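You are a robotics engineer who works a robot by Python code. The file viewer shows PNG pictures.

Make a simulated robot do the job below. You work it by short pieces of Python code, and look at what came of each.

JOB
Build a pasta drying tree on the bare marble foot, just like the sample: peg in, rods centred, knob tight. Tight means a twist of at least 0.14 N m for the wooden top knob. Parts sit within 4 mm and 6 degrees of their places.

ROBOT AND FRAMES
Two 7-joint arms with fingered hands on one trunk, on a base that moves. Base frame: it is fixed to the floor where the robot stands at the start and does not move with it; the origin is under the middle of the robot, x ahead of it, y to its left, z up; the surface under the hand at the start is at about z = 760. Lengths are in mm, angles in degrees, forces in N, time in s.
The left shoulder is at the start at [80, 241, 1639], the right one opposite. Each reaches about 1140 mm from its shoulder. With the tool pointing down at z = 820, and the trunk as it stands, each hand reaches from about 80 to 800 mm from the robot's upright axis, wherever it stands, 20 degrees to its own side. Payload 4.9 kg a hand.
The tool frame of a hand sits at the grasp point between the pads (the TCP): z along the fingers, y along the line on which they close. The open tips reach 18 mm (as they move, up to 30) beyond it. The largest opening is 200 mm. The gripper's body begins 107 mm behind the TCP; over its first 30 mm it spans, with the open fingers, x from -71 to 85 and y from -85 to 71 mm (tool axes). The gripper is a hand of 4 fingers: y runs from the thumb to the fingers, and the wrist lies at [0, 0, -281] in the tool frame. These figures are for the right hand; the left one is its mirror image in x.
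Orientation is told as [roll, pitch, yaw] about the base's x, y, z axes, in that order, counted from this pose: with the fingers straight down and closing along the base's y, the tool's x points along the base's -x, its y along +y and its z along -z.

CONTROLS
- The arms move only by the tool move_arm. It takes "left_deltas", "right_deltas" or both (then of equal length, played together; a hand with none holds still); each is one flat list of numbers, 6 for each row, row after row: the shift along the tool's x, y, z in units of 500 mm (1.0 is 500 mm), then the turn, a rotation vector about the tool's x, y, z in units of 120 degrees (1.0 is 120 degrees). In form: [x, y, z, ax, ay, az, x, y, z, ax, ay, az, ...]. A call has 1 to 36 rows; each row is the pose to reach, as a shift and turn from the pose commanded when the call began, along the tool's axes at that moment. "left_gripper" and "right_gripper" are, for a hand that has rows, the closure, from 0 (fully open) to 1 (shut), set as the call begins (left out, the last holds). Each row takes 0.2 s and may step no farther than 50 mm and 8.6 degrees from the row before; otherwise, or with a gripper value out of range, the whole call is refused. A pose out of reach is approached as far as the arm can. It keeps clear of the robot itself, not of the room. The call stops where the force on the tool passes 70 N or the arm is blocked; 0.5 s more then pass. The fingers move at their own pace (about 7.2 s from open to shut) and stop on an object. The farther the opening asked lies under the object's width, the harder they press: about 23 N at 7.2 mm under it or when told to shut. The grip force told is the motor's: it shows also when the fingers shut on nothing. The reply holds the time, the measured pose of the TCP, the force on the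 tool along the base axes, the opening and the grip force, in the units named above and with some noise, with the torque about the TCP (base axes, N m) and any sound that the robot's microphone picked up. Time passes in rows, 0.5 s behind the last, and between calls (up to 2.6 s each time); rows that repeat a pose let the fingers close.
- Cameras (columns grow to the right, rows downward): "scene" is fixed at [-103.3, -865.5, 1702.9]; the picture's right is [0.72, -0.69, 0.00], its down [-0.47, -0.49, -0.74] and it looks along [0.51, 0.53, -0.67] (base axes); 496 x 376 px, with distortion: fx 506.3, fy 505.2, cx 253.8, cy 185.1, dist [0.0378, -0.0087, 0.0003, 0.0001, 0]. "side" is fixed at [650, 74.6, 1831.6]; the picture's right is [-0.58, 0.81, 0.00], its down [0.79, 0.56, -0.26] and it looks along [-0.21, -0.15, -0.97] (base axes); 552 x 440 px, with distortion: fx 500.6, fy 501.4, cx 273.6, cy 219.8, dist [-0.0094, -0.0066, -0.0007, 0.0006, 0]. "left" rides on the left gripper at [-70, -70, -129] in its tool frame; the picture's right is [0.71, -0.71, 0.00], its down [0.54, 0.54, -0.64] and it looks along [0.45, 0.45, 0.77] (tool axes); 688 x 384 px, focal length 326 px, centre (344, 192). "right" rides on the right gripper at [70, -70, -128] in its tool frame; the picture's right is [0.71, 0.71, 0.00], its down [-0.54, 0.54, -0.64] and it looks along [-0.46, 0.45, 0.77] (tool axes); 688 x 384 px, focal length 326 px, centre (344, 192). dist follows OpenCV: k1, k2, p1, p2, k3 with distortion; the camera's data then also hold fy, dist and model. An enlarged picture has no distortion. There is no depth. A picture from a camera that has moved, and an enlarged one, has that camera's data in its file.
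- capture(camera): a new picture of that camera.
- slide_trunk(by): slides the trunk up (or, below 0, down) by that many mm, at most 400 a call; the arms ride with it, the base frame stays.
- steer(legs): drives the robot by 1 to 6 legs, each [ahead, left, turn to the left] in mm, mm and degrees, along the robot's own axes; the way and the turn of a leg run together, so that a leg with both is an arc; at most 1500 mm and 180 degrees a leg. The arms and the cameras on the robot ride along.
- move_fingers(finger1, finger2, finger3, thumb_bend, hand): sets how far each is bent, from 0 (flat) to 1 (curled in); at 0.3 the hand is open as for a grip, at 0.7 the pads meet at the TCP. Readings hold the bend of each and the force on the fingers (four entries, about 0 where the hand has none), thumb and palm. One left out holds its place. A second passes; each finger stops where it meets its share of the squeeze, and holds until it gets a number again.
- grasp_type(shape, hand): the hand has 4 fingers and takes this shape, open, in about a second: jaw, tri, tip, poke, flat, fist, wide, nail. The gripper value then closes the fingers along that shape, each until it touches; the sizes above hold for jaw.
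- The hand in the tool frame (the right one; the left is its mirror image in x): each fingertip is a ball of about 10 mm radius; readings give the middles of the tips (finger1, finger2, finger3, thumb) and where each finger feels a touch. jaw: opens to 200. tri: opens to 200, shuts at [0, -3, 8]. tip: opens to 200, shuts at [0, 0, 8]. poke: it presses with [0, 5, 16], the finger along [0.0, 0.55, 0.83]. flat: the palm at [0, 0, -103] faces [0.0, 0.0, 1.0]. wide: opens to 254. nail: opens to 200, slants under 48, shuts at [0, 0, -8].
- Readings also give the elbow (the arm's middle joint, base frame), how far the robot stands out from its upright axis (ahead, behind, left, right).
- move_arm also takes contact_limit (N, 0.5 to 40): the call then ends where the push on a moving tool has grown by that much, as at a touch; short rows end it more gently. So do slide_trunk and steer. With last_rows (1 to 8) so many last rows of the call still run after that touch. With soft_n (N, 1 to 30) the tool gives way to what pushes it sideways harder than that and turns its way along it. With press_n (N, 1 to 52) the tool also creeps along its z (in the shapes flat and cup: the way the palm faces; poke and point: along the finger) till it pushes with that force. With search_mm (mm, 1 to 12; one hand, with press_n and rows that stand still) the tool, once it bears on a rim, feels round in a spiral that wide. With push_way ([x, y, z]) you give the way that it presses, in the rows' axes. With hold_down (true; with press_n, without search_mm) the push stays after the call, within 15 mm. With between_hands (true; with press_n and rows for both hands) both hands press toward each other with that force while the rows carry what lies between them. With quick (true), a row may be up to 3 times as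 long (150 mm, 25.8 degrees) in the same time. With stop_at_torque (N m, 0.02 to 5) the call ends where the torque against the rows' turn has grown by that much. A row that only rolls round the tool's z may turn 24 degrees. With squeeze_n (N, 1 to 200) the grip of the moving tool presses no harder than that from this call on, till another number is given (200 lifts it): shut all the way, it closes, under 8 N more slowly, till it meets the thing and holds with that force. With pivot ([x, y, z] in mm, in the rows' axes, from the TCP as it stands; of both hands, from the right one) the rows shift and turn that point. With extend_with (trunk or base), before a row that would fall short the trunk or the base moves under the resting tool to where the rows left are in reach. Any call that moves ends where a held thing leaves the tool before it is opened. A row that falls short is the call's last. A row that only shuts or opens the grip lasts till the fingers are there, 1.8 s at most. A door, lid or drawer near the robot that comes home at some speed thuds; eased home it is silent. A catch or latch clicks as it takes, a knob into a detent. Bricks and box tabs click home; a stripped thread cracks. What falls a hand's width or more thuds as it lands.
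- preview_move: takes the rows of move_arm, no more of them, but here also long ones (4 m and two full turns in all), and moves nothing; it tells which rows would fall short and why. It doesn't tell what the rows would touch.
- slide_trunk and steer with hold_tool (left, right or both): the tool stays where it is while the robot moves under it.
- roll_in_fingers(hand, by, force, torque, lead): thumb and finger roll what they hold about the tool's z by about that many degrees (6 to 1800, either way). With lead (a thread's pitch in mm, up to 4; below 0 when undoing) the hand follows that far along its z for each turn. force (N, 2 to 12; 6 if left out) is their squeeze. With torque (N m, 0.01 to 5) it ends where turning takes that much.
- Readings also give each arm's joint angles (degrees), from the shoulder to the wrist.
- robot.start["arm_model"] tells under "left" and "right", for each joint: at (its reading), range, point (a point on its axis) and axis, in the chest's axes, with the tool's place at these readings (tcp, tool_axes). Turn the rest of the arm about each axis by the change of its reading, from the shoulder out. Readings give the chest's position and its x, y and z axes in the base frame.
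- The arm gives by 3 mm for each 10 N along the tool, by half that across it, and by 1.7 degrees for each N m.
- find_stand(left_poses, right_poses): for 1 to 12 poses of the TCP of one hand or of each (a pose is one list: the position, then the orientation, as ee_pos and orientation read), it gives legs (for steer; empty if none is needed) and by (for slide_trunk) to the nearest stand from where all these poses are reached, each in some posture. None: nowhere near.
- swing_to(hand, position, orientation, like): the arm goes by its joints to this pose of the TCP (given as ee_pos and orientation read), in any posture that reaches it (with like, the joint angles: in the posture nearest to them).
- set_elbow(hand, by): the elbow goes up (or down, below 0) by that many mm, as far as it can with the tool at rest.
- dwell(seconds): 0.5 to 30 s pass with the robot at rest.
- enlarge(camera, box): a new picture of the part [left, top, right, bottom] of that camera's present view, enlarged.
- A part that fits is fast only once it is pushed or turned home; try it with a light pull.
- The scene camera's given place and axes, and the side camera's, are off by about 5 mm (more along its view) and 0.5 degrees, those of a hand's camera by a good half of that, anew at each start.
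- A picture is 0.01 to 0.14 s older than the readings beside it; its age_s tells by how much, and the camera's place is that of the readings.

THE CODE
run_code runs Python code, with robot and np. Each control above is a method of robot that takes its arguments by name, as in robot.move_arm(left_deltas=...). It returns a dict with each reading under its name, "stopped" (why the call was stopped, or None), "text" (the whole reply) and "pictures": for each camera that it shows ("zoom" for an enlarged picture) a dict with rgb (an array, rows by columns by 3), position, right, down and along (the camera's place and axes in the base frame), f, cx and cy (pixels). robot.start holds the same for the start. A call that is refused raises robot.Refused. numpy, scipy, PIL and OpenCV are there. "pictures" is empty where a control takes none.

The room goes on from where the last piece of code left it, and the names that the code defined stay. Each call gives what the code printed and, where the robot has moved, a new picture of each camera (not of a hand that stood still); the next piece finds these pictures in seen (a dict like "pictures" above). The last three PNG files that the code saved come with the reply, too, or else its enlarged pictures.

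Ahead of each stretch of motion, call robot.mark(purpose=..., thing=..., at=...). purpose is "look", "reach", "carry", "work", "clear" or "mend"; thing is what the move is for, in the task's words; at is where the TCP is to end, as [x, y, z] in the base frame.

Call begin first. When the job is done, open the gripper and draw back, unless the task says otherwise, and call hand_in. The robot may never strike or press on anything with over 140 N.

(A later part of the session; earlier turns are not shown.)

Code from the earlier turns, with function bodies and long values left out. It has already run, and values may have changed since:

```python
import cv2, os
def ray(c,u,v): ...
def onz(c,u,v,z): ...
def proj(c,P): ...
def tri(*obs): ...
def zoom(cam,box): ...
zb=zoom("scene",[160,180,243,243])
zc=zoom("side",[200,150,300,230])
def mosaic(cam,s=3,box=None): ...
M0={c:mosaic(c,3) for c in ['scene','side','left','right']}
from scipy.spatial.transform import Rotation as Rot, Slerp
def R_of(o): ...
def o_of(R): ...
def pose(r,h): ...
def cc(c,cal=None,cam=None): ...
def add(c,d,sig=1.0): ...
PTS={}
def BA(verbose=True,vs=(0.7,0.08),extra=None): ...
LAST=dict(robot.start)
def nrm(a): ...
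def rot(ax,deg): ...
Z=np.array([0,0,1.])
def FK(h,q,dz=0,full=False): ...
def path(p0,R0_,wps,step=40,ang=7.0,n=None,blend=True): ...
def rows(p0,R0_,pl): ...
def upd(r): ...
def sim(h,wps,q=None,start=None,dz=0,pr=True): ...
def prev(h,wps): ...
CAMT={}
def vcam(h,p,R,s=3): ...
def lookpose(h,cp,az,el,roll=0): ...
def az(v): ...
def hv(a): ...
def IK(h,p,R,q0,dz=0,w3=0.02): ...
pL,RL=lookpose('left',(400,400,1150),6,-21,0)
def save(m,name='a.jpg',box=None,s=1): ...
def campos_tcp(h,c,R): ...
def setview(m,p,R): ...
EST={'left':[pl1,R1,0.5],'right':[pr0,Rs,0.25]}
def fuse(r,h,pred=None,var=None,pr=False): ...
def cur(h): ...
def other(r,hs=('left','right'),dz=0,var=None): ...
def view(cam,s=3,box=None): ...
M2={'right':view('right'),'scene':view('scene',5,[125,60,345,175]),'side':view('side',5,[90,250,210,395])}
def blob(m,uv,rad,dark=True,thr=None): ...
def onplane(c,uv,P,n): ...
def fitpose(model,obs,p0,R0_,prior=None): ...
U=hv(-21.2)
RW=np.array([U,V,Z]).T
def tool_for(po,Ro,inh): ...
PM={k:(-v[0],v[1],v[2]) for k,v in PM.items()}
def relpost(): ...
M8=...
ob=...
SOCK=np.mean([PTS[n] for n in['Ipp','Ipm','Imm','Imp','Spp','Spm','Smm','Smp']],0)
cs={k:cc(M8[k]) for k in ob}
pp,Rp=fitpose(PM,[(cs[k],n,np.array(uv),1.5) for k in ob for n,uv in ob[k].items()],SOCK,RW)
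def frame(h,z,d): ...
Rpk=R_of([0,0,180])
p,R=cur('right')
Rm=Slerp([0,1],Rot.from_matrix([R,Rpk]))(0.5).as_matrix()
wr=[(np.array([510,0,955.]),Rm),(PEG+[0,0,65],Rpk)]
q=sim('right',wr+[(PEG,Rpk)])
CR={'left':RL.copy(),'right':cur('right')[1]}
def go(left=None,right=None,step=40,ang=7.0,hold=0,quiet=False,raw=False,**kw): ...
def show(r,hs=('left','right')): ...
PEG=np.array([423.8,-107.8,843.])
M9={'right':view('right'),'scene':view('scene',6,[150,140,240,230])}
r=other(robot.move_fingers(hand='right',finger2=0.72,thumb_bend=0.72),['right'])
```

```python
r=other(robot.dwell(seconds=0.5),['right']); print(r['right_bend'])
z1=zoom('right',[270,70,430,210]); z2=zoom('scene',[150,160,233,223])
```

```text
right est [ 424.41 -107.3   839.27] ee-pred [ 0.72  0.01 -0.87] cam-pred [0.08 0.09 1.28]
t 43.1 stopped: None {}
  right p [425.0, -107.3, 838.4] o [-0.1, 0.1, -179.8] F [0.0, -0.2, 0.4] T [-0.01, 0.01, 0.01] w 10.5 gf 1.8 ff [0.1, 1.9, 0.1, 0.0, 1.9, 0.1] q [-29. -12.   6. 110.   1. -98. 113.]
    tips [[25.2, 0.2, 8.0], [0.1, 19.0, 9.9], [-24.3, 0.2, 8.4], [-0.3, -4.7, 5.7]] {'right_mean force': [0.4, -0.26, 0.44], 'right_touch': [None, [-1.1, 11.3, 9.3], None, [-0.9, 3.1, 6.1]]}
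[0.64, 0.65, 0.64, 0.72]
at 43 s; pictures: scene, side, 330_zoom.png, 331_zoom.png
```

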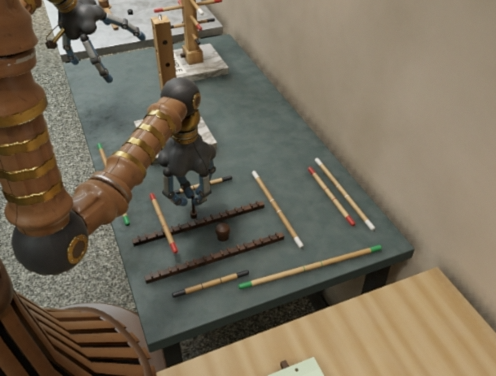

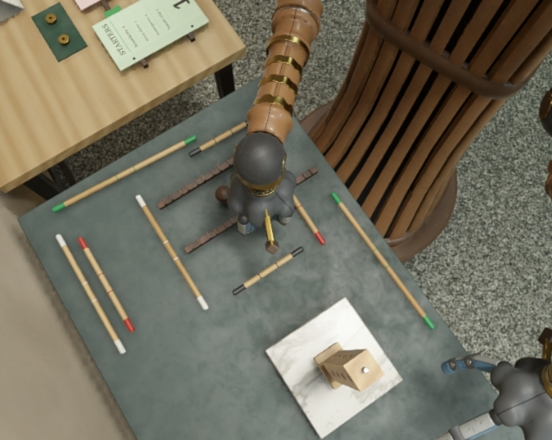

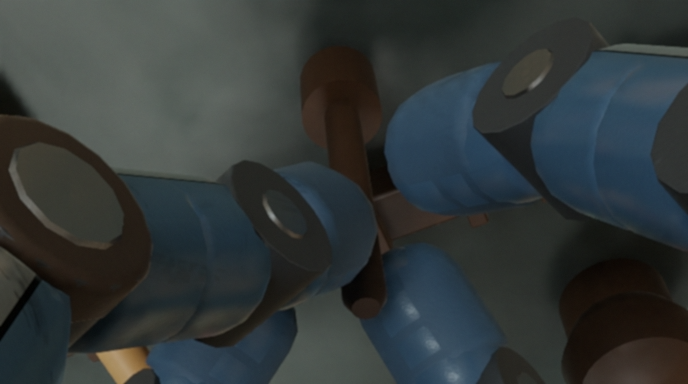

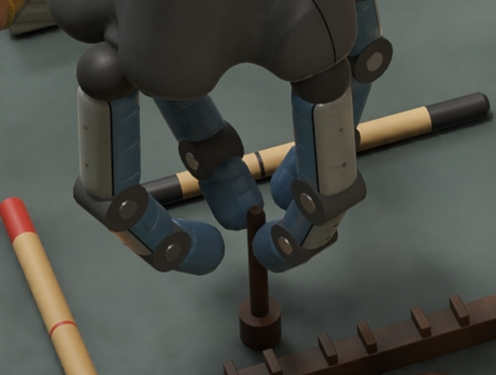

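```python
r=other(robot.move_fingers(hand='right',finger2=0.76),['right']); print(r['right_bend'])
z1=zoom('right',[270,70,430,210]); z2=zoom('scene',[150,160,233,223])
```

```text
right est [ 424.47 -107.27  839.21] ee-pred [ 0.59  0.1  -1.17] cam-pred [-0.14  0.18  1.09]
t 44.1 stopped: None {}
  right p [425.0, -107.2, 838.1] o [-0.1, 0.1, -179.8] F [0.1, 0.0, 0.3] T [0.01, 0.03, -0.03] w 11.6 gf 1.3 ff [0.0, 1.1, 0.1, 0.0, 1.2, 0.1] q [-29. -12.   6. 110.   1. -98. 113.]
    tips [[25.2, 0.2, 8.0], [0.2, 15.9, 8.5], [-24.3, 0.2, 8.4], [0.0, -8.7, 5.8]] {'right_mean force': [-0.05, -0.21, 0.79], 'right_touch': [None, [-2.2, 7.0, 6.8], None, [-1.3, -0.7, 7.1]]}
[0.64, 0.68, 0.64, 0.68]
at 44 s; pictures: scene, side, 336_zoom.png, 337_zoom.png
```

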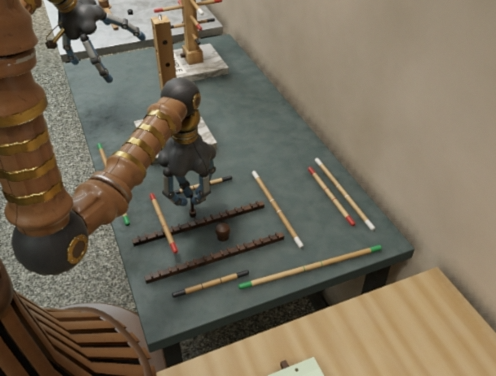

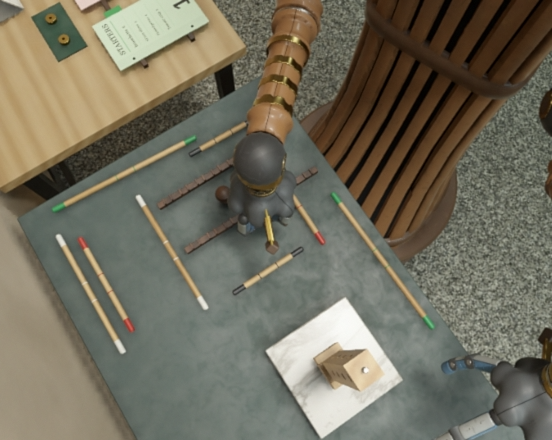

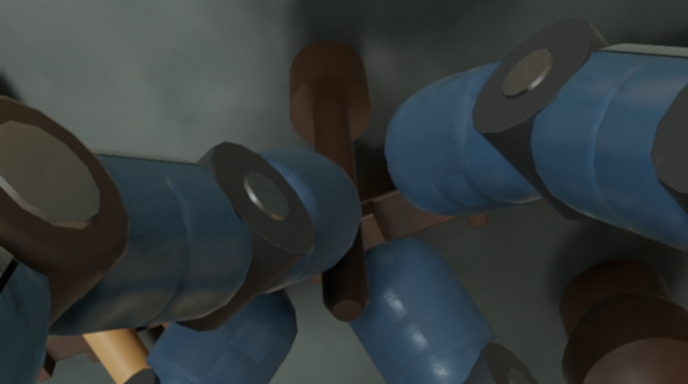

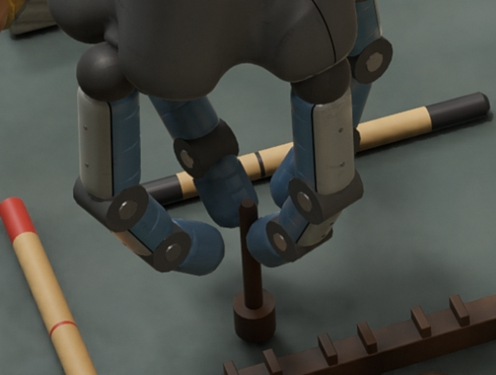

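```python
def stay(h,n=3,**kw):
    r=upd(robot.move_arm(**{h+'_deltas':[0.0]*6*n},**kw))
    for k in('left','right'): fuse(r,k)
    show(r,[h]); return r
r=stay('right',2,right_gripper=1.0,squeeze_n=15); print(r['right_bend'])
z1=zoom('right',[270,70,430,210]); z2=zoom('scene',[150,160,233,223])
```

```text
t 46.3 stopped: None {}
  right p [425.0, -107.2, 838.1] o [-0.1, 0.1, -179.8] F [-0.2, -0.1, -0.5] T [0.02, 0.01, 0.01] w 7.5 gf 15.5 ff [13.1, 12.2, 13.5, 0.1, 9.4, 0.1] q [-29. -12.   6. 110.   1. -98. 113.]
    tips [[9.7, 0.1, 7.8], [0.3, 12.6, 6.0], [-11.2, -2.0, 7.5], [0.2, -9.6, 6.0]] {'right_mean force': [0.02, -0.02, 0.06], 'right_touch': [[3.8, -0.3, 8.4], [0.2, 4.6, 5.5], [-4.0, -0.6, 6.7], [0.2, -3.1, 6.5]]}
[0.7, 0.7, 0.7, 0.68]
at 46 s; pictures: scene, right, side, 342_zoom.png, 343_zoom.png
```

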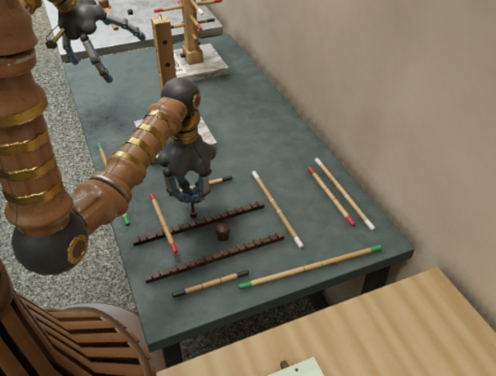

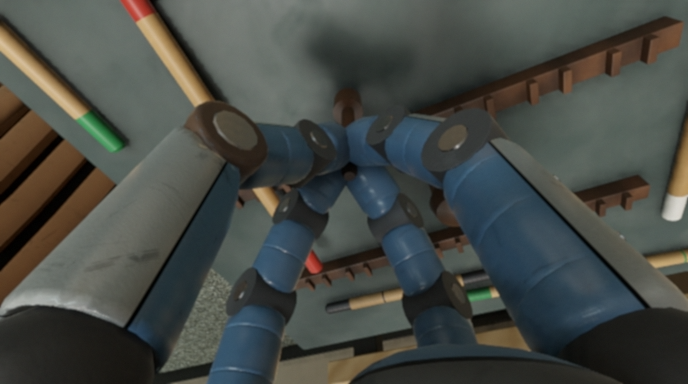

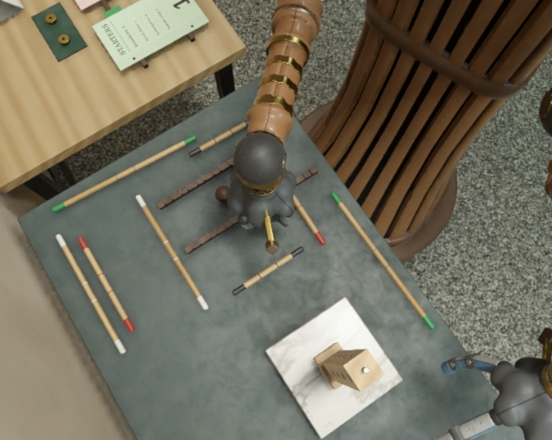

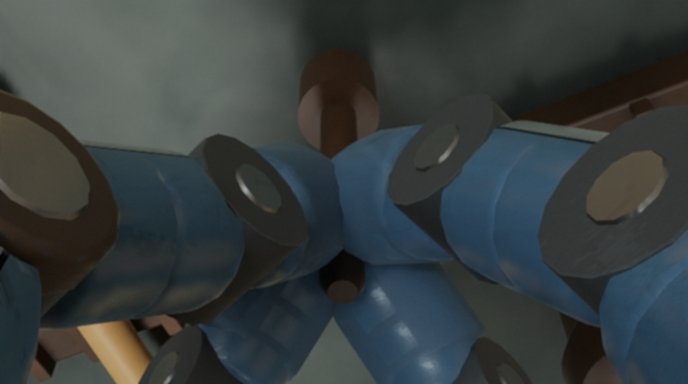

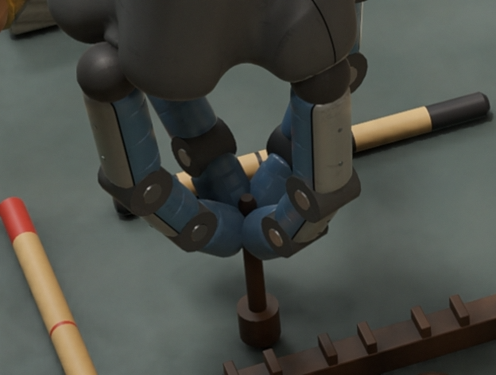

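```python
def toolcam(h,m):
    v=vcam(h,np.zeros(3),np.eye(3)); v.update(f=m['f'],cx=m['cx'],cy=m['cy']); return cc(v)
tc=toolcam('right',M2['right'])
for rho,l in[(110,[(125,88)]),(55,[(287,150),(682,192)]),(24,[(590,308),(878,346)]),(10,[(702,392),(946,405)])]:
    print(rho,[onplane(tc,uv,np.array([12.,0,0]),np.array([1.,0,0])) for uv in l])
for rho,l in[(110,[(548,1050),(600,862)]),(55,[(592,992),(706,750)])]:
    print(rho,[onplane(tc,uv,np.array([0,-12.,0]),np.array([0,1.,0])) for uv in l])
```

```text
110 [array([ 12.  , -92.32, -57.93])]
55 [array([ 12.  , -85.35, -53.59]), array([ 12.  , -65.24, -19.93])]
24 [array([ 12.  , -65.24, -47.51]), array([ 12.  , -39.57, -18.51])]
10 [array([ 12.  , -54.53, -47.87]), array([ 12.  , -28.97, -19.13])]
110 [array([-91.09, -12.  , -57.7 ]), array([-100.03,  -12.  ,  -21.72])]
55 [array([-81.93, -12.  , -52.24]), array([-69.07, -12.  , -14.42])]
at 46 s; pictures: none, as the robot has not moved
```

```python
def handpts(h,w):
    rho=w/2+10; I=lambda y:np.interp(rho,[10,24,55,110],y)
    ch=np.array([[50,-108,13],[I([55,64,83,92]),I([-48,-48,-53,-58]),14],[I([29,41,68,100]),I([-14,-14,-16,-20]),12],[rho,8,10]])
    out=[];lab=[]
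    for d in[(1,0),(0,1),(-1,0),(0,-1)]:
        for i in range(3):
            for t in np.linspace(0,1,5):
                c=ch[i]*(1-t)+ch[i+1]*t; out.append([c[0]*d[0],c[0]*d[1],c[1],c[2]]); lab.append(['prox','mid','dist'][i])
    for a in np.arange(0,360,12):
        for z in(-108,-125,-142,-160): out.append([64*np.cos(np.radians(a)),64*np.sin(np.radians(a)),z,5]); lab.append('palm')
    out+=[[0,0,-195,42],[0,0,-235,42],[0,0,-281,58],list(CAMT[h][0])+[22]]; lab+=['neck','neck','wrist','cam']
    return np.array(out,float),lab
def world(h,p,R,w):
    a,l=handpts(h,w); return p+a[:,:3]@R.T,a[:,3],l
def dbox(P,c,R,half):
    q=np.abs((P-c)@R)-half; return np.linalg.norm(np.maximum(q,0),axis=1)+np.minimum(q.max(1),0)
def dcap(P,a,b,r):
    t=np.clip((P-a)@(b-a)/((b-a)@(b-a)),0,1); return np.linalg.norm(P-a-t[:,None]*(b-a),axis=1)-r
RODS={}
for n in['G1','G2','K1','K2','W1','W2','R1','R2']:
    a,d=PTS[n+'a'],PTS[n+'d']; e=nrm(d-a); RODS[n]=[a-25*e,d+25*e]; print(n,np.linalg.norm(d-a).round(1),az(e).round(1))
KNOB=tri((cc(zb),373,283),(cc(zc),126,235))[0]; print('knob',KNOB)
sd_=cc(M0['side']); RAILS=[[onz(sd_,*a,772),onz(sd_,*b,772)] for a,b in[((474,616),(860,385)),((557,748),(948,507))]]
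def clear(h,p,R,w,skip=(),top=3,ow=None):
    P,rad,l=world(h,p,R,w)
    D={'post':dbox(P,SOCK+152*Z,RW,[20,20,152]),'stud':dcap(P,SOCK+300*Z,SOCK+320*Z,4),'socket':dbox(P,SOCK-22*Z,RW,[28,35,22]),'marble':dbox(P,SOCK-60*Z,RW,[100,100,16]),'table':P[:,2]-760.5,'wall':895-P@U,'knob':dcap(P,KNOB-30*Z,KNOB-12*Z,19)}
    for n,(a,b) in RODS.items(): D[n]=dcap(P,a+7*nrm(b-a),b-7*nrm(b-a),7)
    for i,(a,b) in enumerate(RAILS): D[f'rail{i}']=dcap(P,a-2*Z,b-2*Z,10)
    o='left' if h=='right' else 'right'
    Q,r2,_=world(o,*(ow or (*cur(o),LAST[o+'_grip_width']))); D['hand']=(np.linalg.norm(P[:,None]-Q[None],axis=2)-r2).min(1)
    res=sorted((round(float((d-rad).min()),1),n,l[int(np.argmin(d-rad))]) for n,d in D.items() if n not in skip)
    return res[:top]
def clearpath(h,wps,w,skip=(),start=None,ow=None,held=None):
    best={}
    for p,R in path(*(start or cur(h)),wps,12,3):
        for d,n,l in clear(h,p,R,w,skip,20,ow):
            if n not in best or d<best[n][0]: best[n]=(d,n,l)
    print('  clear',h,sorted(best.values())[:5])
a=95; zg=hv(a)*np.sin(np.radians(55))-Z*np.cos(np.radians(55)); Rgv=rot(np.cross(-Z,hv(a)),55)@R_of([0,0,90+a])
HO=np.array([430.,40,935]); zr=-hv(a)*np.sin(np.radians(53))-Z*np.cos(np.radians(53)); Rrc=frame('left',zr,-zg)
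p,R=cur('right'); wr=[(p+[0,5,40],R),(HO,Rgv)]
pre=HO+55*zg-55*zr
Rm=Slerp([0,1],Rot.from_matrix([CR['left'],Rrc]))(0.55).as_matrix()
wl=[(np.array([435,300,990.]),Rm),(pre,Rrc)]
clearpath('right',wr,8); clearpath('left',wl[:1],200,ow=(HO,Rgv,8)); clearpath('left',wl[1:],120,start=wl[0],ow=(HO,Rgv,8)); sim('left',wl); sim('right',wr)
print(clear('left',HO+55*zg-8*zr,Rrc,46,ow=(HO,Rgv,8)),clear('left',HO+55*zg-8*zr,Rrc,20,ow=(HO,Rgv,30)))
prev('left',wl); prev('right',wr)
```

```text
G1 302.4 155.0
G2 303.2 69.9
K1 122.8 156.9
K2 120.7 158.3
W1 243.3 68.7
W2 242.4 68.7
R1 182.5 68.8
R2 181.8 68.6
knob [ 431.65 -211.55  795.51]
  clear right [(50.3, 'rail1', 'dist'), (65.9, 'table', 'dist'), (69.0, 'R1', 'dist'), (73.4, 'knob', 'mid'), (93.3, 'K2', 'dist')]
  clear left [(61.8, 'post', 'dist'), (127.4, 'stud', 'dist'), (148.5, 'hand', 'dist'), (154.3, 'marble', 'dist'), (154.6, 'table', 'dist')]
  clear left [(45.2, 'hand', 'dist'), (68.4, 'post', 'dist'), (90.2, 'marble', 'dist'), (92.0, 'socket', 'dist'), (109.6, 'G2', 'dist')]
  sim left [435. 300. 990.] q [   8.  -20.   25.  126.   50.  -95. -108.] err 0.0 elbow [ -42.  244. 1115.]
  sim left [422. 129. 937.] q [   1.  -15.   14.  110.   57. -100. -136.] err 0.0 elbow [   0.  251. 1106.]
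  sim right [ 425. -102.  879.] q [ -29.  -10.    6.  114.    1. -104.  113.] err 0.0 elbow [  46. -263. 1102.]
  sim right [430.  40. 935.] q [-21. -11.  11. 105.  57. -88.  97.] err 0.0 elbow [  42. -262. 1102.]
[(7.5, 'hand', 'dist'), (80.7, 'post', 'palm'), (85.6, 'marble', 'dist')] [(14.4, 'hand', 'dist'), (80.7, 'post', 'palm'), (92.7, 'marble', 'mid')]
every row is in reach
left fingertips at the last pose, as now bent (base frame): [[342.0, 162.0, 869.0], [350.0, 68.0, 993.0], [505.0, 82.0, 994.0], [497.0, 176.0, 870.0]]
every row is in reach
right fingertips at the last pose, as now bent (base frame): [[439.0, 48.0, 932.0], [430.0, 38.0, 922.0], [418.0, 46.0, 933.0], [429.0, 51.0, 941.0]]
at 46 s; pictures: scene, side
```

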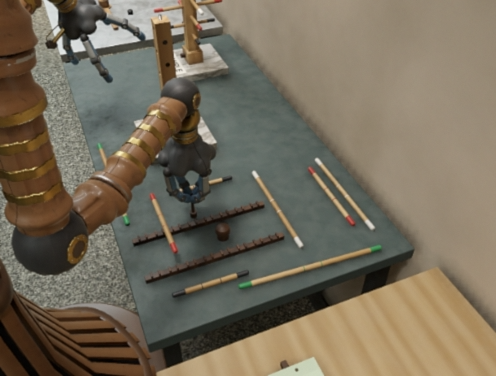

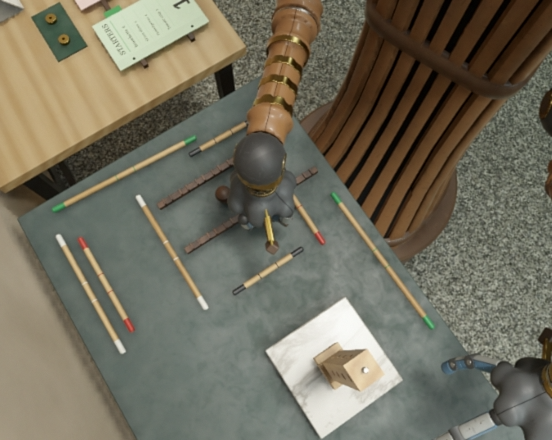

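```python
robot.mark(purpose='carry',thing='peg',at=HO.round().tolist())
r=go(left=wl,right=wr,step=16,ang=5,left_gripper=0.77)
M10={'left':view('left'),'right':view('right'),'side':view('side',6,[290,240,400,330])}
save(M10['left'],'a.png',box=[500,0,1600,800]);save(M10['right'],'b.png',box=[500,0,1600,600],s=0.8);save(M10['side'],'c.png')
```

```text
left est [422.11 128.86 937.28] ee-pred [-0.15  0.06  1.05] cam-pred [-0.23  0.64  0.82]
    ang err [ 0.14  0.14 -0.02]
    right est [429.44  40.12 935.26] ee-pred [-0.8  0.7  0.8] cam-pred [-1.23 -0.54 -0.06]
    ang err [0.09 0.11 0.1 ]
t 51.6 stopped: None {}
  left p [422.1, 128.7, 937.6] o [43.1, 34.2, 153.9] F [0.2, -0.5, -0.2] T [-0.01, -0.01, 0.01] w 46.5 gf 0.0 ff [0.0, 0.0, 0.0, 0.0, 0.0, 0.0] q [ -14.  -17.   24.  111.   60.  -96. -133.]
    tips [[-33.0, -0.1, 8.2], [0.4, 33.5, 8.1], [32.4, -0.3, 7.8], [-0.4, -32.0, 8.8]] {}
  right p [429.2, 40.7, 935.8] o [-55.1, -0.1, -174.9] F [0.5, -0.3, -0.5] T [0.03, -0.02, 0.01] w 8.2 gf 14.6 ff [14.1, 15.1, 14.5, 0.0, 8.1, 0.1] q [-21. -11.  11. 106.  57. -88.  97.]
    tips [[9.8, 0.1, 7.6], [0.3, 12.6, 6.0], [-11.1, -0.9, 6.5], [-1.0, -10.4, 4.7]] {'right_touch': [[4.3, 1.2, 7.2], [0.2, 5.8, 6.5], [-4.1, 1.2, 7.1], [0.9, -2.1, 5.9]]}
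at 52 s; pictures: scene, right, left, side, a.png, b.png, c.png
```

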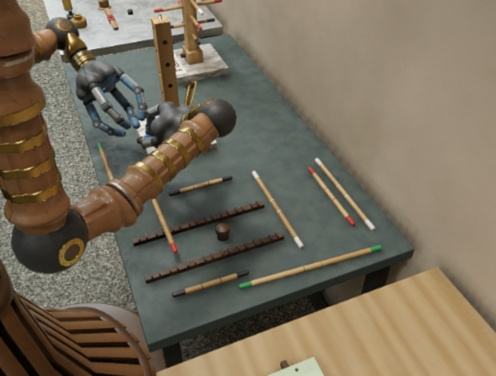

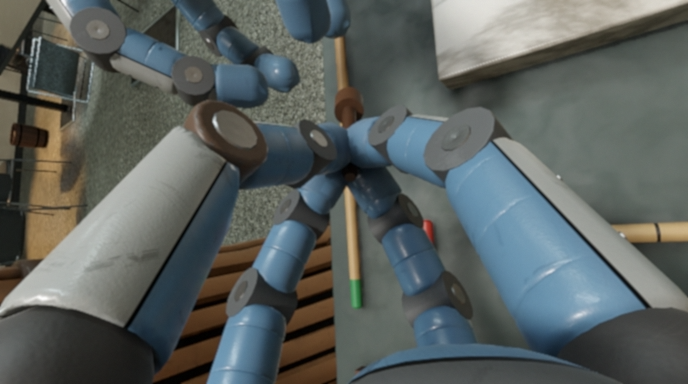

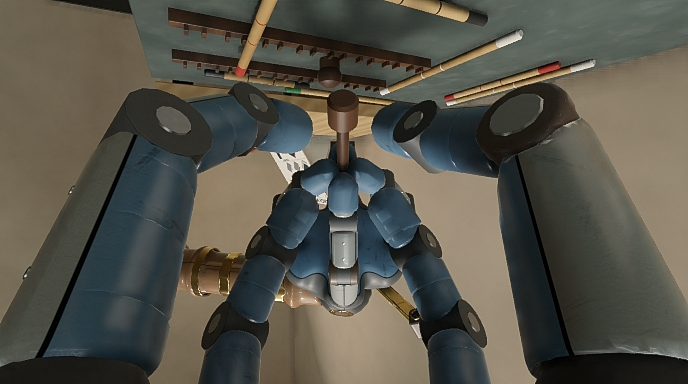

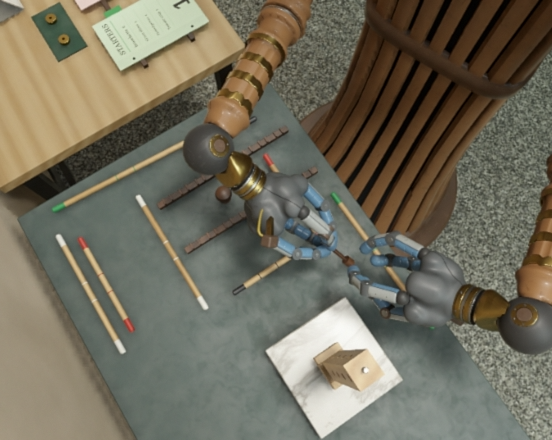

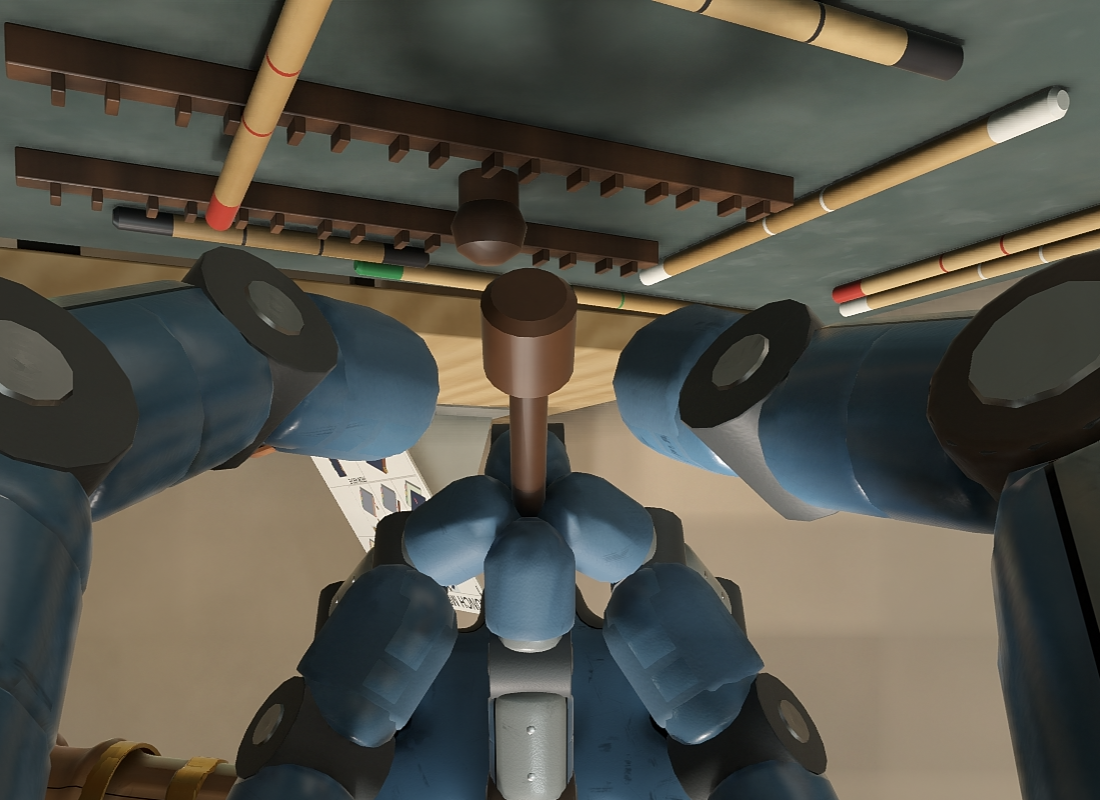

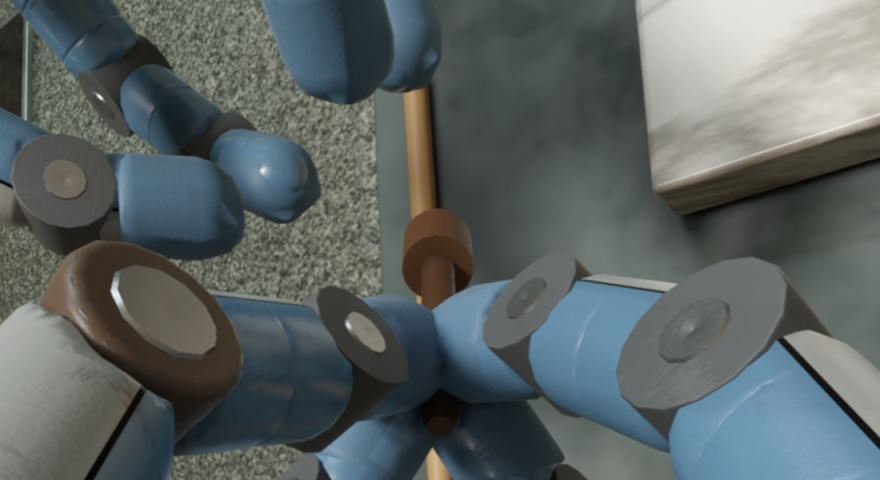

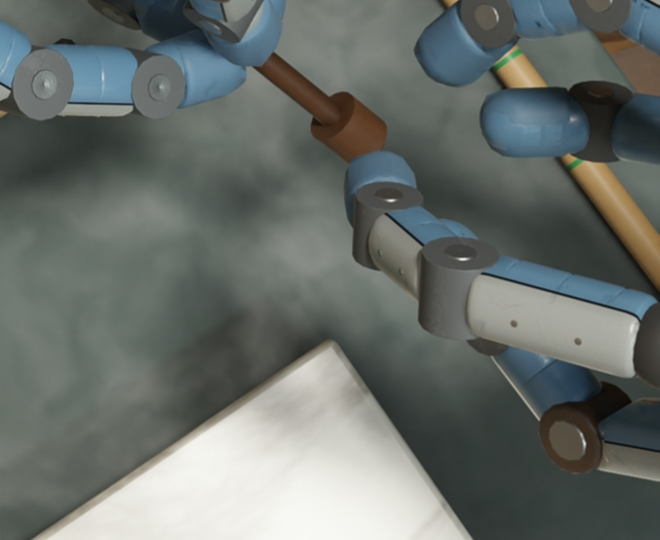

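```python
add(M10['left'],{k:(v[0]+500,v[1]) for k,v in dict(R1c=(283,65),R1b=(257,127),R1a=(224,202),K2b=(817,22),K2a=(901,46),W1d=(995,131),W1c=(828,201),W1b=(770,226),W1a=(667,272),K1a=(385,253),K1b=(321,245),K1c=(244,236),K1d=(174,226),R2c=(1004,244),R2b=(944,263),R2a=(862,288)).items()},1.3)
BA(vs=(0.5,0.06))
SOCK=np.mean([PTS[n] for n in['Ipp','Ipm','Imm','Imp','Spp','Spm','Smm','Smp']],0); print(SOCK)
cl,cr_,cs_=[cc(M10[k]) for k in('left','right','side')]
hu,e=tri((cl,1029,362),(cr_,1046,327.5),(cs_,332,115)); print(hu,e)
p,R=cur('right'); print(R.T@(hu-p))
gp=p+R@np.array([0,1.3,6.5]); dpeg=nrm(gp-hu); hend=hu-18*dpeg
print(dpeg,-zg,proj(cl,hend),proj(cr_,hend+83*dpeg))
def overlay(m,circles=(),lines=(),pts=(),col=(0,255,255),c=None,im=None):
    c=c or cc(m); im=m['rgb'].copy() if im is None else im; ip=lambda P:tuple(np.round(proj(c,P)*16).astype(int).tolist())
    for P,n,rad in circles:
        a=nrm(np.cross(n,[.3,.5,.8])); b=np.cross(nrm(n),a)
        cv2.polylines(im,[np.array([ip(P+rad*(a*np.cos(t)+b*np.sin(t))) for t in np.linspace(0,2*np.pi,40)],np.int32)],True,col,1,cv2.LINE_AA,4)
    for a,b in lines: cv2.line(im,ip(a),ip(b),col,1,cv2.LINE_AA,4)
    for P in pts: cv2.circle(im,ip(P),32,col,-1,cv2.LINE_AA,4)
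    return im
def pegc(h,d): return [(h,d,7),(h+2*d,d,9),(h+18*d,d,9),(h+18*d,d,4),(h+50*d,d,4),(h+81*d,d,4),(h+83*d,d,2.5)]
save(np.hstack([overlay(M10[k],pegc(hend,dpeg))[230:580,880:1180] for k in('left','right')]),'a.png',s=2)
```

```text
side rms 0.87 [('G1a', [0.6, -3.8]), ('K2b', [1.1, 2.3]), ('Ipp', [0.9, 2.8])]
scene rms 0.92 [('K1a', [0.0, -2.8]), ('R2b', [2.5, 1.8]), ('R2c', [2.2, 1.6])]
right rms 0.93 [('K2a', [-2.1, 1.8])]
left rms 0.63 []
right rms 0.7 []
scene rms 0.44 []
side rms 0.38 []
side rms 0.96 [('Spm', [4.3, 0.1])]
left rms 0.28 []
scene rms 0.3 []
right rms 0.24 []
right rms 0.62 []
right rms 0.62 []
side rms 0.54 []
scene rms 0.45 []
left rms 1.5 [('R1a', [3.4, 0.1]), ('K2b', [-5.3, 1.1]), ('K2a', [-4.8, 0.8]), ('W1a', [1.6, -3.1]), ('K1d', [-3.8, 0.2])]
scene [-1.82  0.94  5.93  0.02  0.63  0.34] [1.59 1.41 1.6  0.06 0.07 0.06]
side [ 0.16 -0.62 -4.17  0.11  0.25  0.06] [1.42 1.97 1.05 0.11 0.08 0.06]
left [-0.72 -3.22  7.78  0.04  0.06  0.56] [0.83 0.83 0.62 0.09 0.1  0.07]
right [-1.52  3.85 10.27 -0.07 -0.11  0.24] [0.52 0.49 0.63 0.07 0.08 0.08]
[[-0.54 -0.17 -0.15  0.06 -0.08 -0.  ]
 [ 0.18 -0.22  0.07 -0.02 -0.02  0.04]
 [-0.05  0.22  0.33 -0.06  0.05 -0.01]
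 [-0.21  0.03 -0.08 -0.01 -0.03 -0.01]
 [ 0.78  0.03  0.06 -0.    0.02  0.  ]
 [-0.28  0.15  0.06 -0.01 -0.03 -0.01]
 [ 0.14 -0.14 -0.19  0.01  0.02  0.03]
 [ 0.01  0.11  0.09  0.02  0.06 -0.02]]
rod 767.54
post 799.48
tab 757.46
S 835.87
F 789.42
B 791.82
[593.12 187.1  835.89]
[425.71  87.62 901.13] [0.84, 1.39, 0.99]
[ 0.57  0.73 58.6 ]
[ 0.06 -0.82  0.56] [ 0.07 -0.82  0.57] [1033.58  293.7 ] [1049.95  537.79]
at 52 s; pictures: a.png
```

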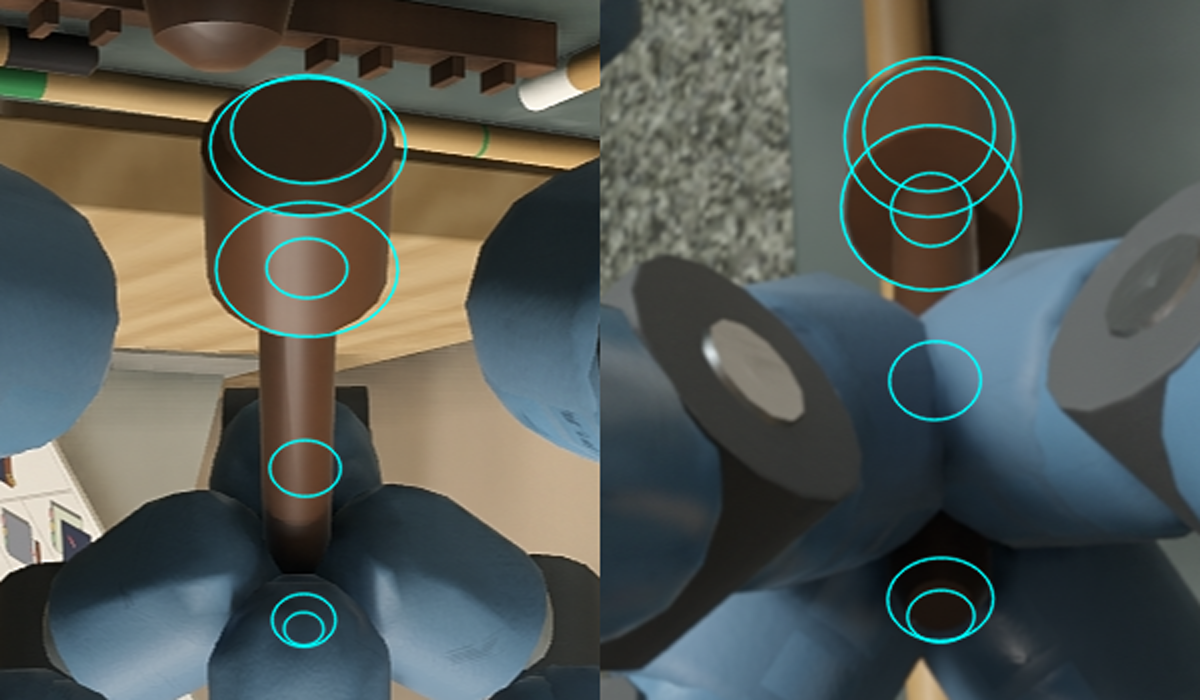

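```python
p,R=cur('left'); lat=R@nrm([1,-1,0])
dd=nrm(dpeg-lat*(dpeg@lat)); nn=nrm(R[:,2]-dd*(R[:,2]@dd)); t=np.radians(15)
zr2=nn*np.cos(t)+dd*np.sin(t); Rrc2=frame('left',zr2,dd)
tg=hend+24*dpeg-6.8*zr2; print('lat',(tg-p)@lat); tg-=lat*((tg-p)@lat)*0.7
robot.mark(purpose='reach',thing='peg',at=tg.round().tolist())
r=go(left=[(tg,Rrc2)],step=12,left_gripper=0.80)
z1=zoom('left',[250,80,440,260]); z2=zoom('right',[230,20,450,200]); z3=zoom('side',[300,230,400,310])
```

```text
lat 0.023047483536397812
    left est [425.98  87.5  908.31] ee-pred [ 0.46 -0.61 -2.25] cam-pred [ 1.01 -0.61  0.2 ]
    ang err [-0.46 -0.1  -0.33]
t 53.3 stopped: None {}
  left p [426.1, 87.2, 906.7] o [39.9, 32.6, 151.8] F [0.0, -0.3, -0.5] T [-0.03, 0.01, -0.04] w 38.9 gf 0.1 ff [0.0, 0.0, 0.0, 0.0, 0.1, 0.0] q [ -16.  -17.   19.  109.   55.  -90. -131.]
    tips [[-29.7, 0.1, 8.6], [0.0, 30.5, 7.8], [29.8, -0.6, 8.4], [0.2, -28.8, 7.2]] {}
at 53 s; pictures: scene, left, side, 394_zoom.png, 395_zoom.png, 396_zoom.png
```

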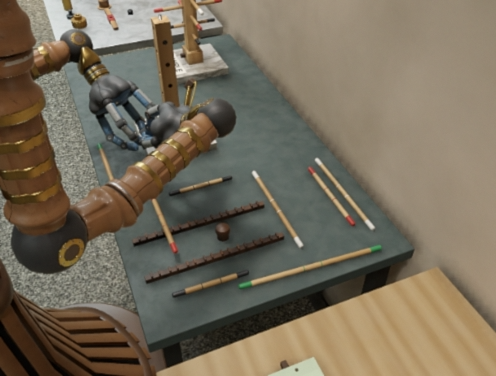

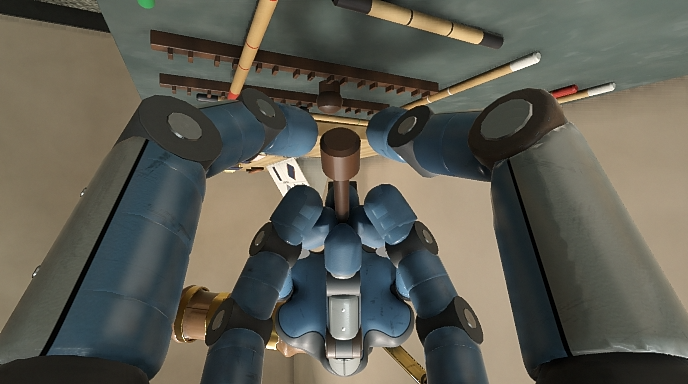

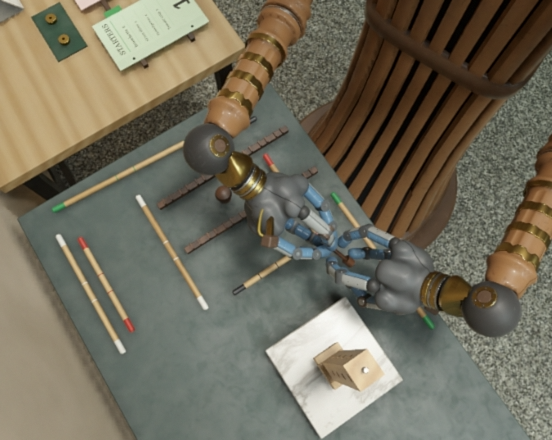

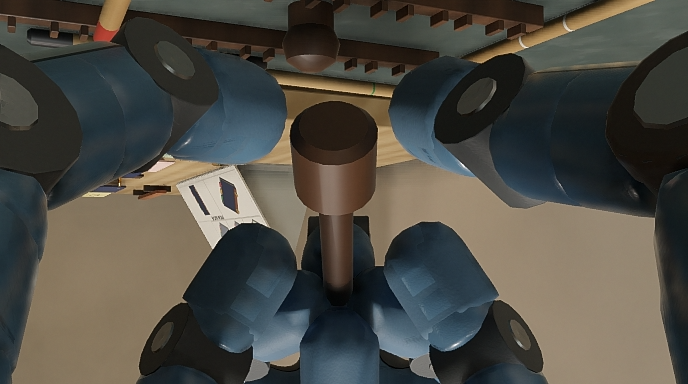

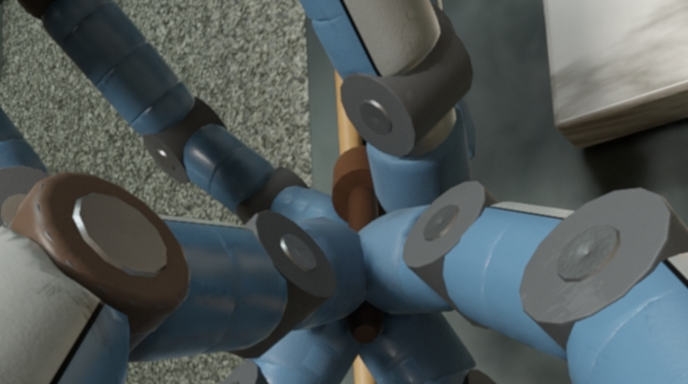

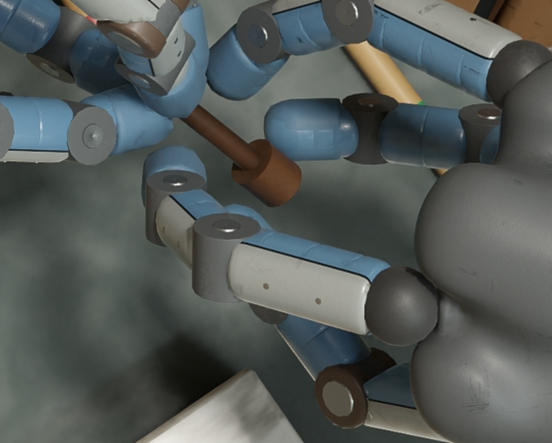

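```python
z1['cam']='left'; tc=toolcam('left',z1); o,d=ray(tc,334,131); dist=18*z1['f']/88/(d@tc['along']); X=o+d*dist
DL=np.array([nrm([1,1,0]),nrm([1,-1,0]),[0,0,1]]); print('chamfer circle in hand',DL@X)
p,R=cur('left'); print(DL@R.T@(hend+2*dpeg-p))
r=go(left=[(p-0.5*lat,CR['left'])],hold=6,left_gripper=1.0,squeeze_n=12)
print((DL@np.array(r['left_fingertips']).T).T); show(r,['right'])
z1=zoom('left',[250,80,440,260]); z3=zoom('side',[300,230,400,310])
```

```text
chamfer circle in hand [-21.6   -1.98   2.41]
[-20.99  -0.19   0.26]
    left est [424.9   87.01 907.92] ee-pred [-1.58 -1.26 -1.71] cam-pred [-1.5  -1.11 -0.05]
    ang err [-0.27 -0.11 -0.1 ]
t 56.1 stopped: None {}
  left p [423.9, 86.2, 906.6] o [39.8, 32.6, 151.9] F [1.7, -1.9, -0.6] T [0.06, 0.0, 0.01] w 6.0 gf 11.5 ff [0.0, 0.0, 0.1, 0.1, 0.1, 0.0] q [ -16.  -17.   19.  109.   55.  -90. -131.]
    tips [[-11.5, -1.1, 5.8], [-0.3, 8.0, 6.4], [9.2, 0.1, 6.9], [0.2, -11.0, 7.1]] {'left_mean force': [0.1, -1.13, 0.0]}
[[-8.91 -7.35  5.8 ]
 [ 5.44 -5.87  6.4 ]
 [ 6.58  6.43  6.9 ]
 [-7.64  7.92  7.1 ]]
t 56.1 stopped: None {}
  right p [428.9, 39.9, 936.2] o [-55.2, -0.1, -174.9] F [-0.5, 2.0, 3.2] T [0.18, 0.05, 0.02] w 7.3 gf 15.0 ff [14.0, 14.9, 15.2, 0.2, 10.0, 0.0] q [-21. -11.  10. 106.  57. -88.  97.]
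    tips [[11.2, -0.2, 7.8], [0.4, 12.2, 7.3], [-11.1, -0.9, 6.5], [0.8, -9.2, 5.8]] {'right_mean force': [-0.21, 1.07, 2.16], 'right_touch': [[4.2, 1.7, 8.1], [-0.1, 5.4, 4.6], [-4.6, 1.1, 7.6], [0.5, -3.5, 7.8]]}
at 56 s; pictures: scene, left, side, 401_zoom.png, 402_zoom.png
```

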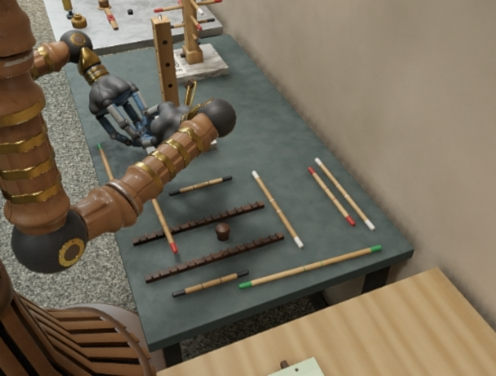

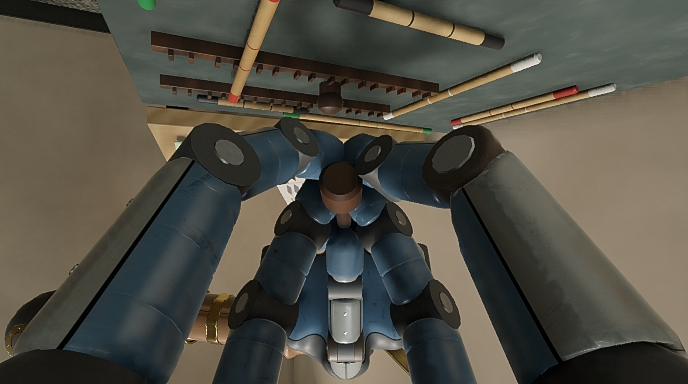

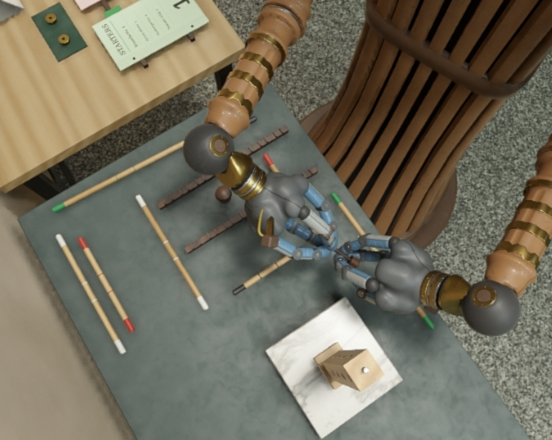

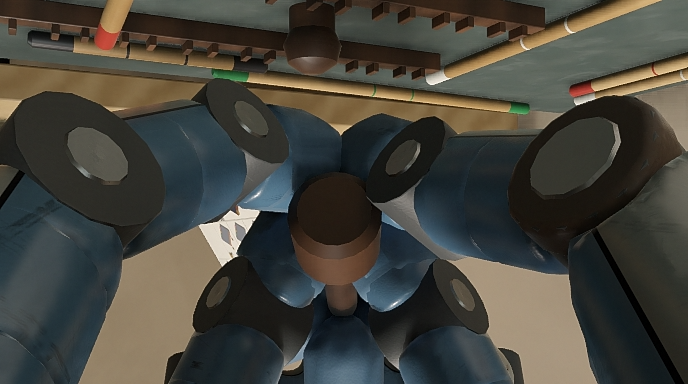

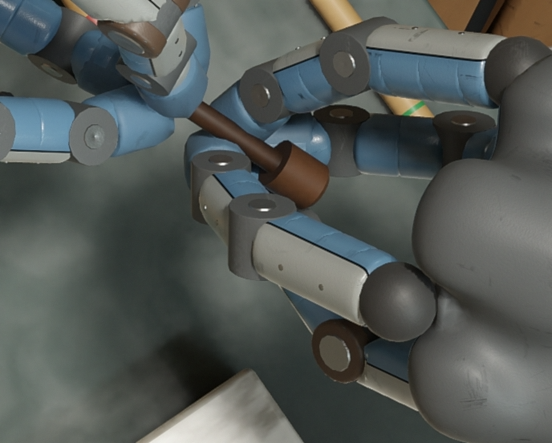

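```python
robot.mark(purpose='mend',thing='peg',at=cur('left')[0].round().tolist())
r=stay('left',1,left_gripper=0.78); show(r,['right'])
M11={'left':view('left',4,[270,90,420,260]),'right':view('right',4,[270,50,420,220]),'side':view('side',6,[290,220,400,333])}
save(np.hstack([M11[k]['rgb'][:678] for k in M11]),'a.png')
```

```text
t 57.3 stopped: None {}
  left p [423.9, 87.5, 907.0] o [39.8, 32.8, 152.0] F [-0.8, -0.1, -0.6] T [-0.01, 0.02, -0.02] w 44.4 gf 0.0 ff [0.1, 0.0, 0.1, 0.0, 0.0, 0.0] q [ -16.  -17.   19.  109.   55.  -90. -131.]
    tips [[-32.2, 0.3, 8.0], [0.1, 32.5, 7.8], [32.0, 0.1, 8.4], [0.1, -32.0, 7.8]] {'left_mean force': [0.11, -0.32, -0.97]}
t 57.3 stopped: None {}
  right p [428.0, 40.3, 935.4] o [-55.0, -0.2, -175.0] F [-0.3, -0.2, 0.3] T [-0.01, -0.01, 0.01] w 7.3 gf 15.1 ff [14.1, 15.7, 14.9, 0.0, 6.5, 0.0] q [-21. -11.  10. 106.  57. -88.  97.]
    tips [[11.2, -0.2, 7.8], [0.0, 11.8, 5.7], [-11.1, -0.9, 6.5], [0.8, -9.2, 5.8]] {'right_mean force': [-0.21, 0.43, 0.89], 'right_touch': [[2.6, 1.3, 7.5], [-0.1, 5.4, 5.8], [-3.5, 1.9, 7.4], [0.3, -3.3, 5.5]]}
at 57 s; pictures: scene, left, side, a.png
```

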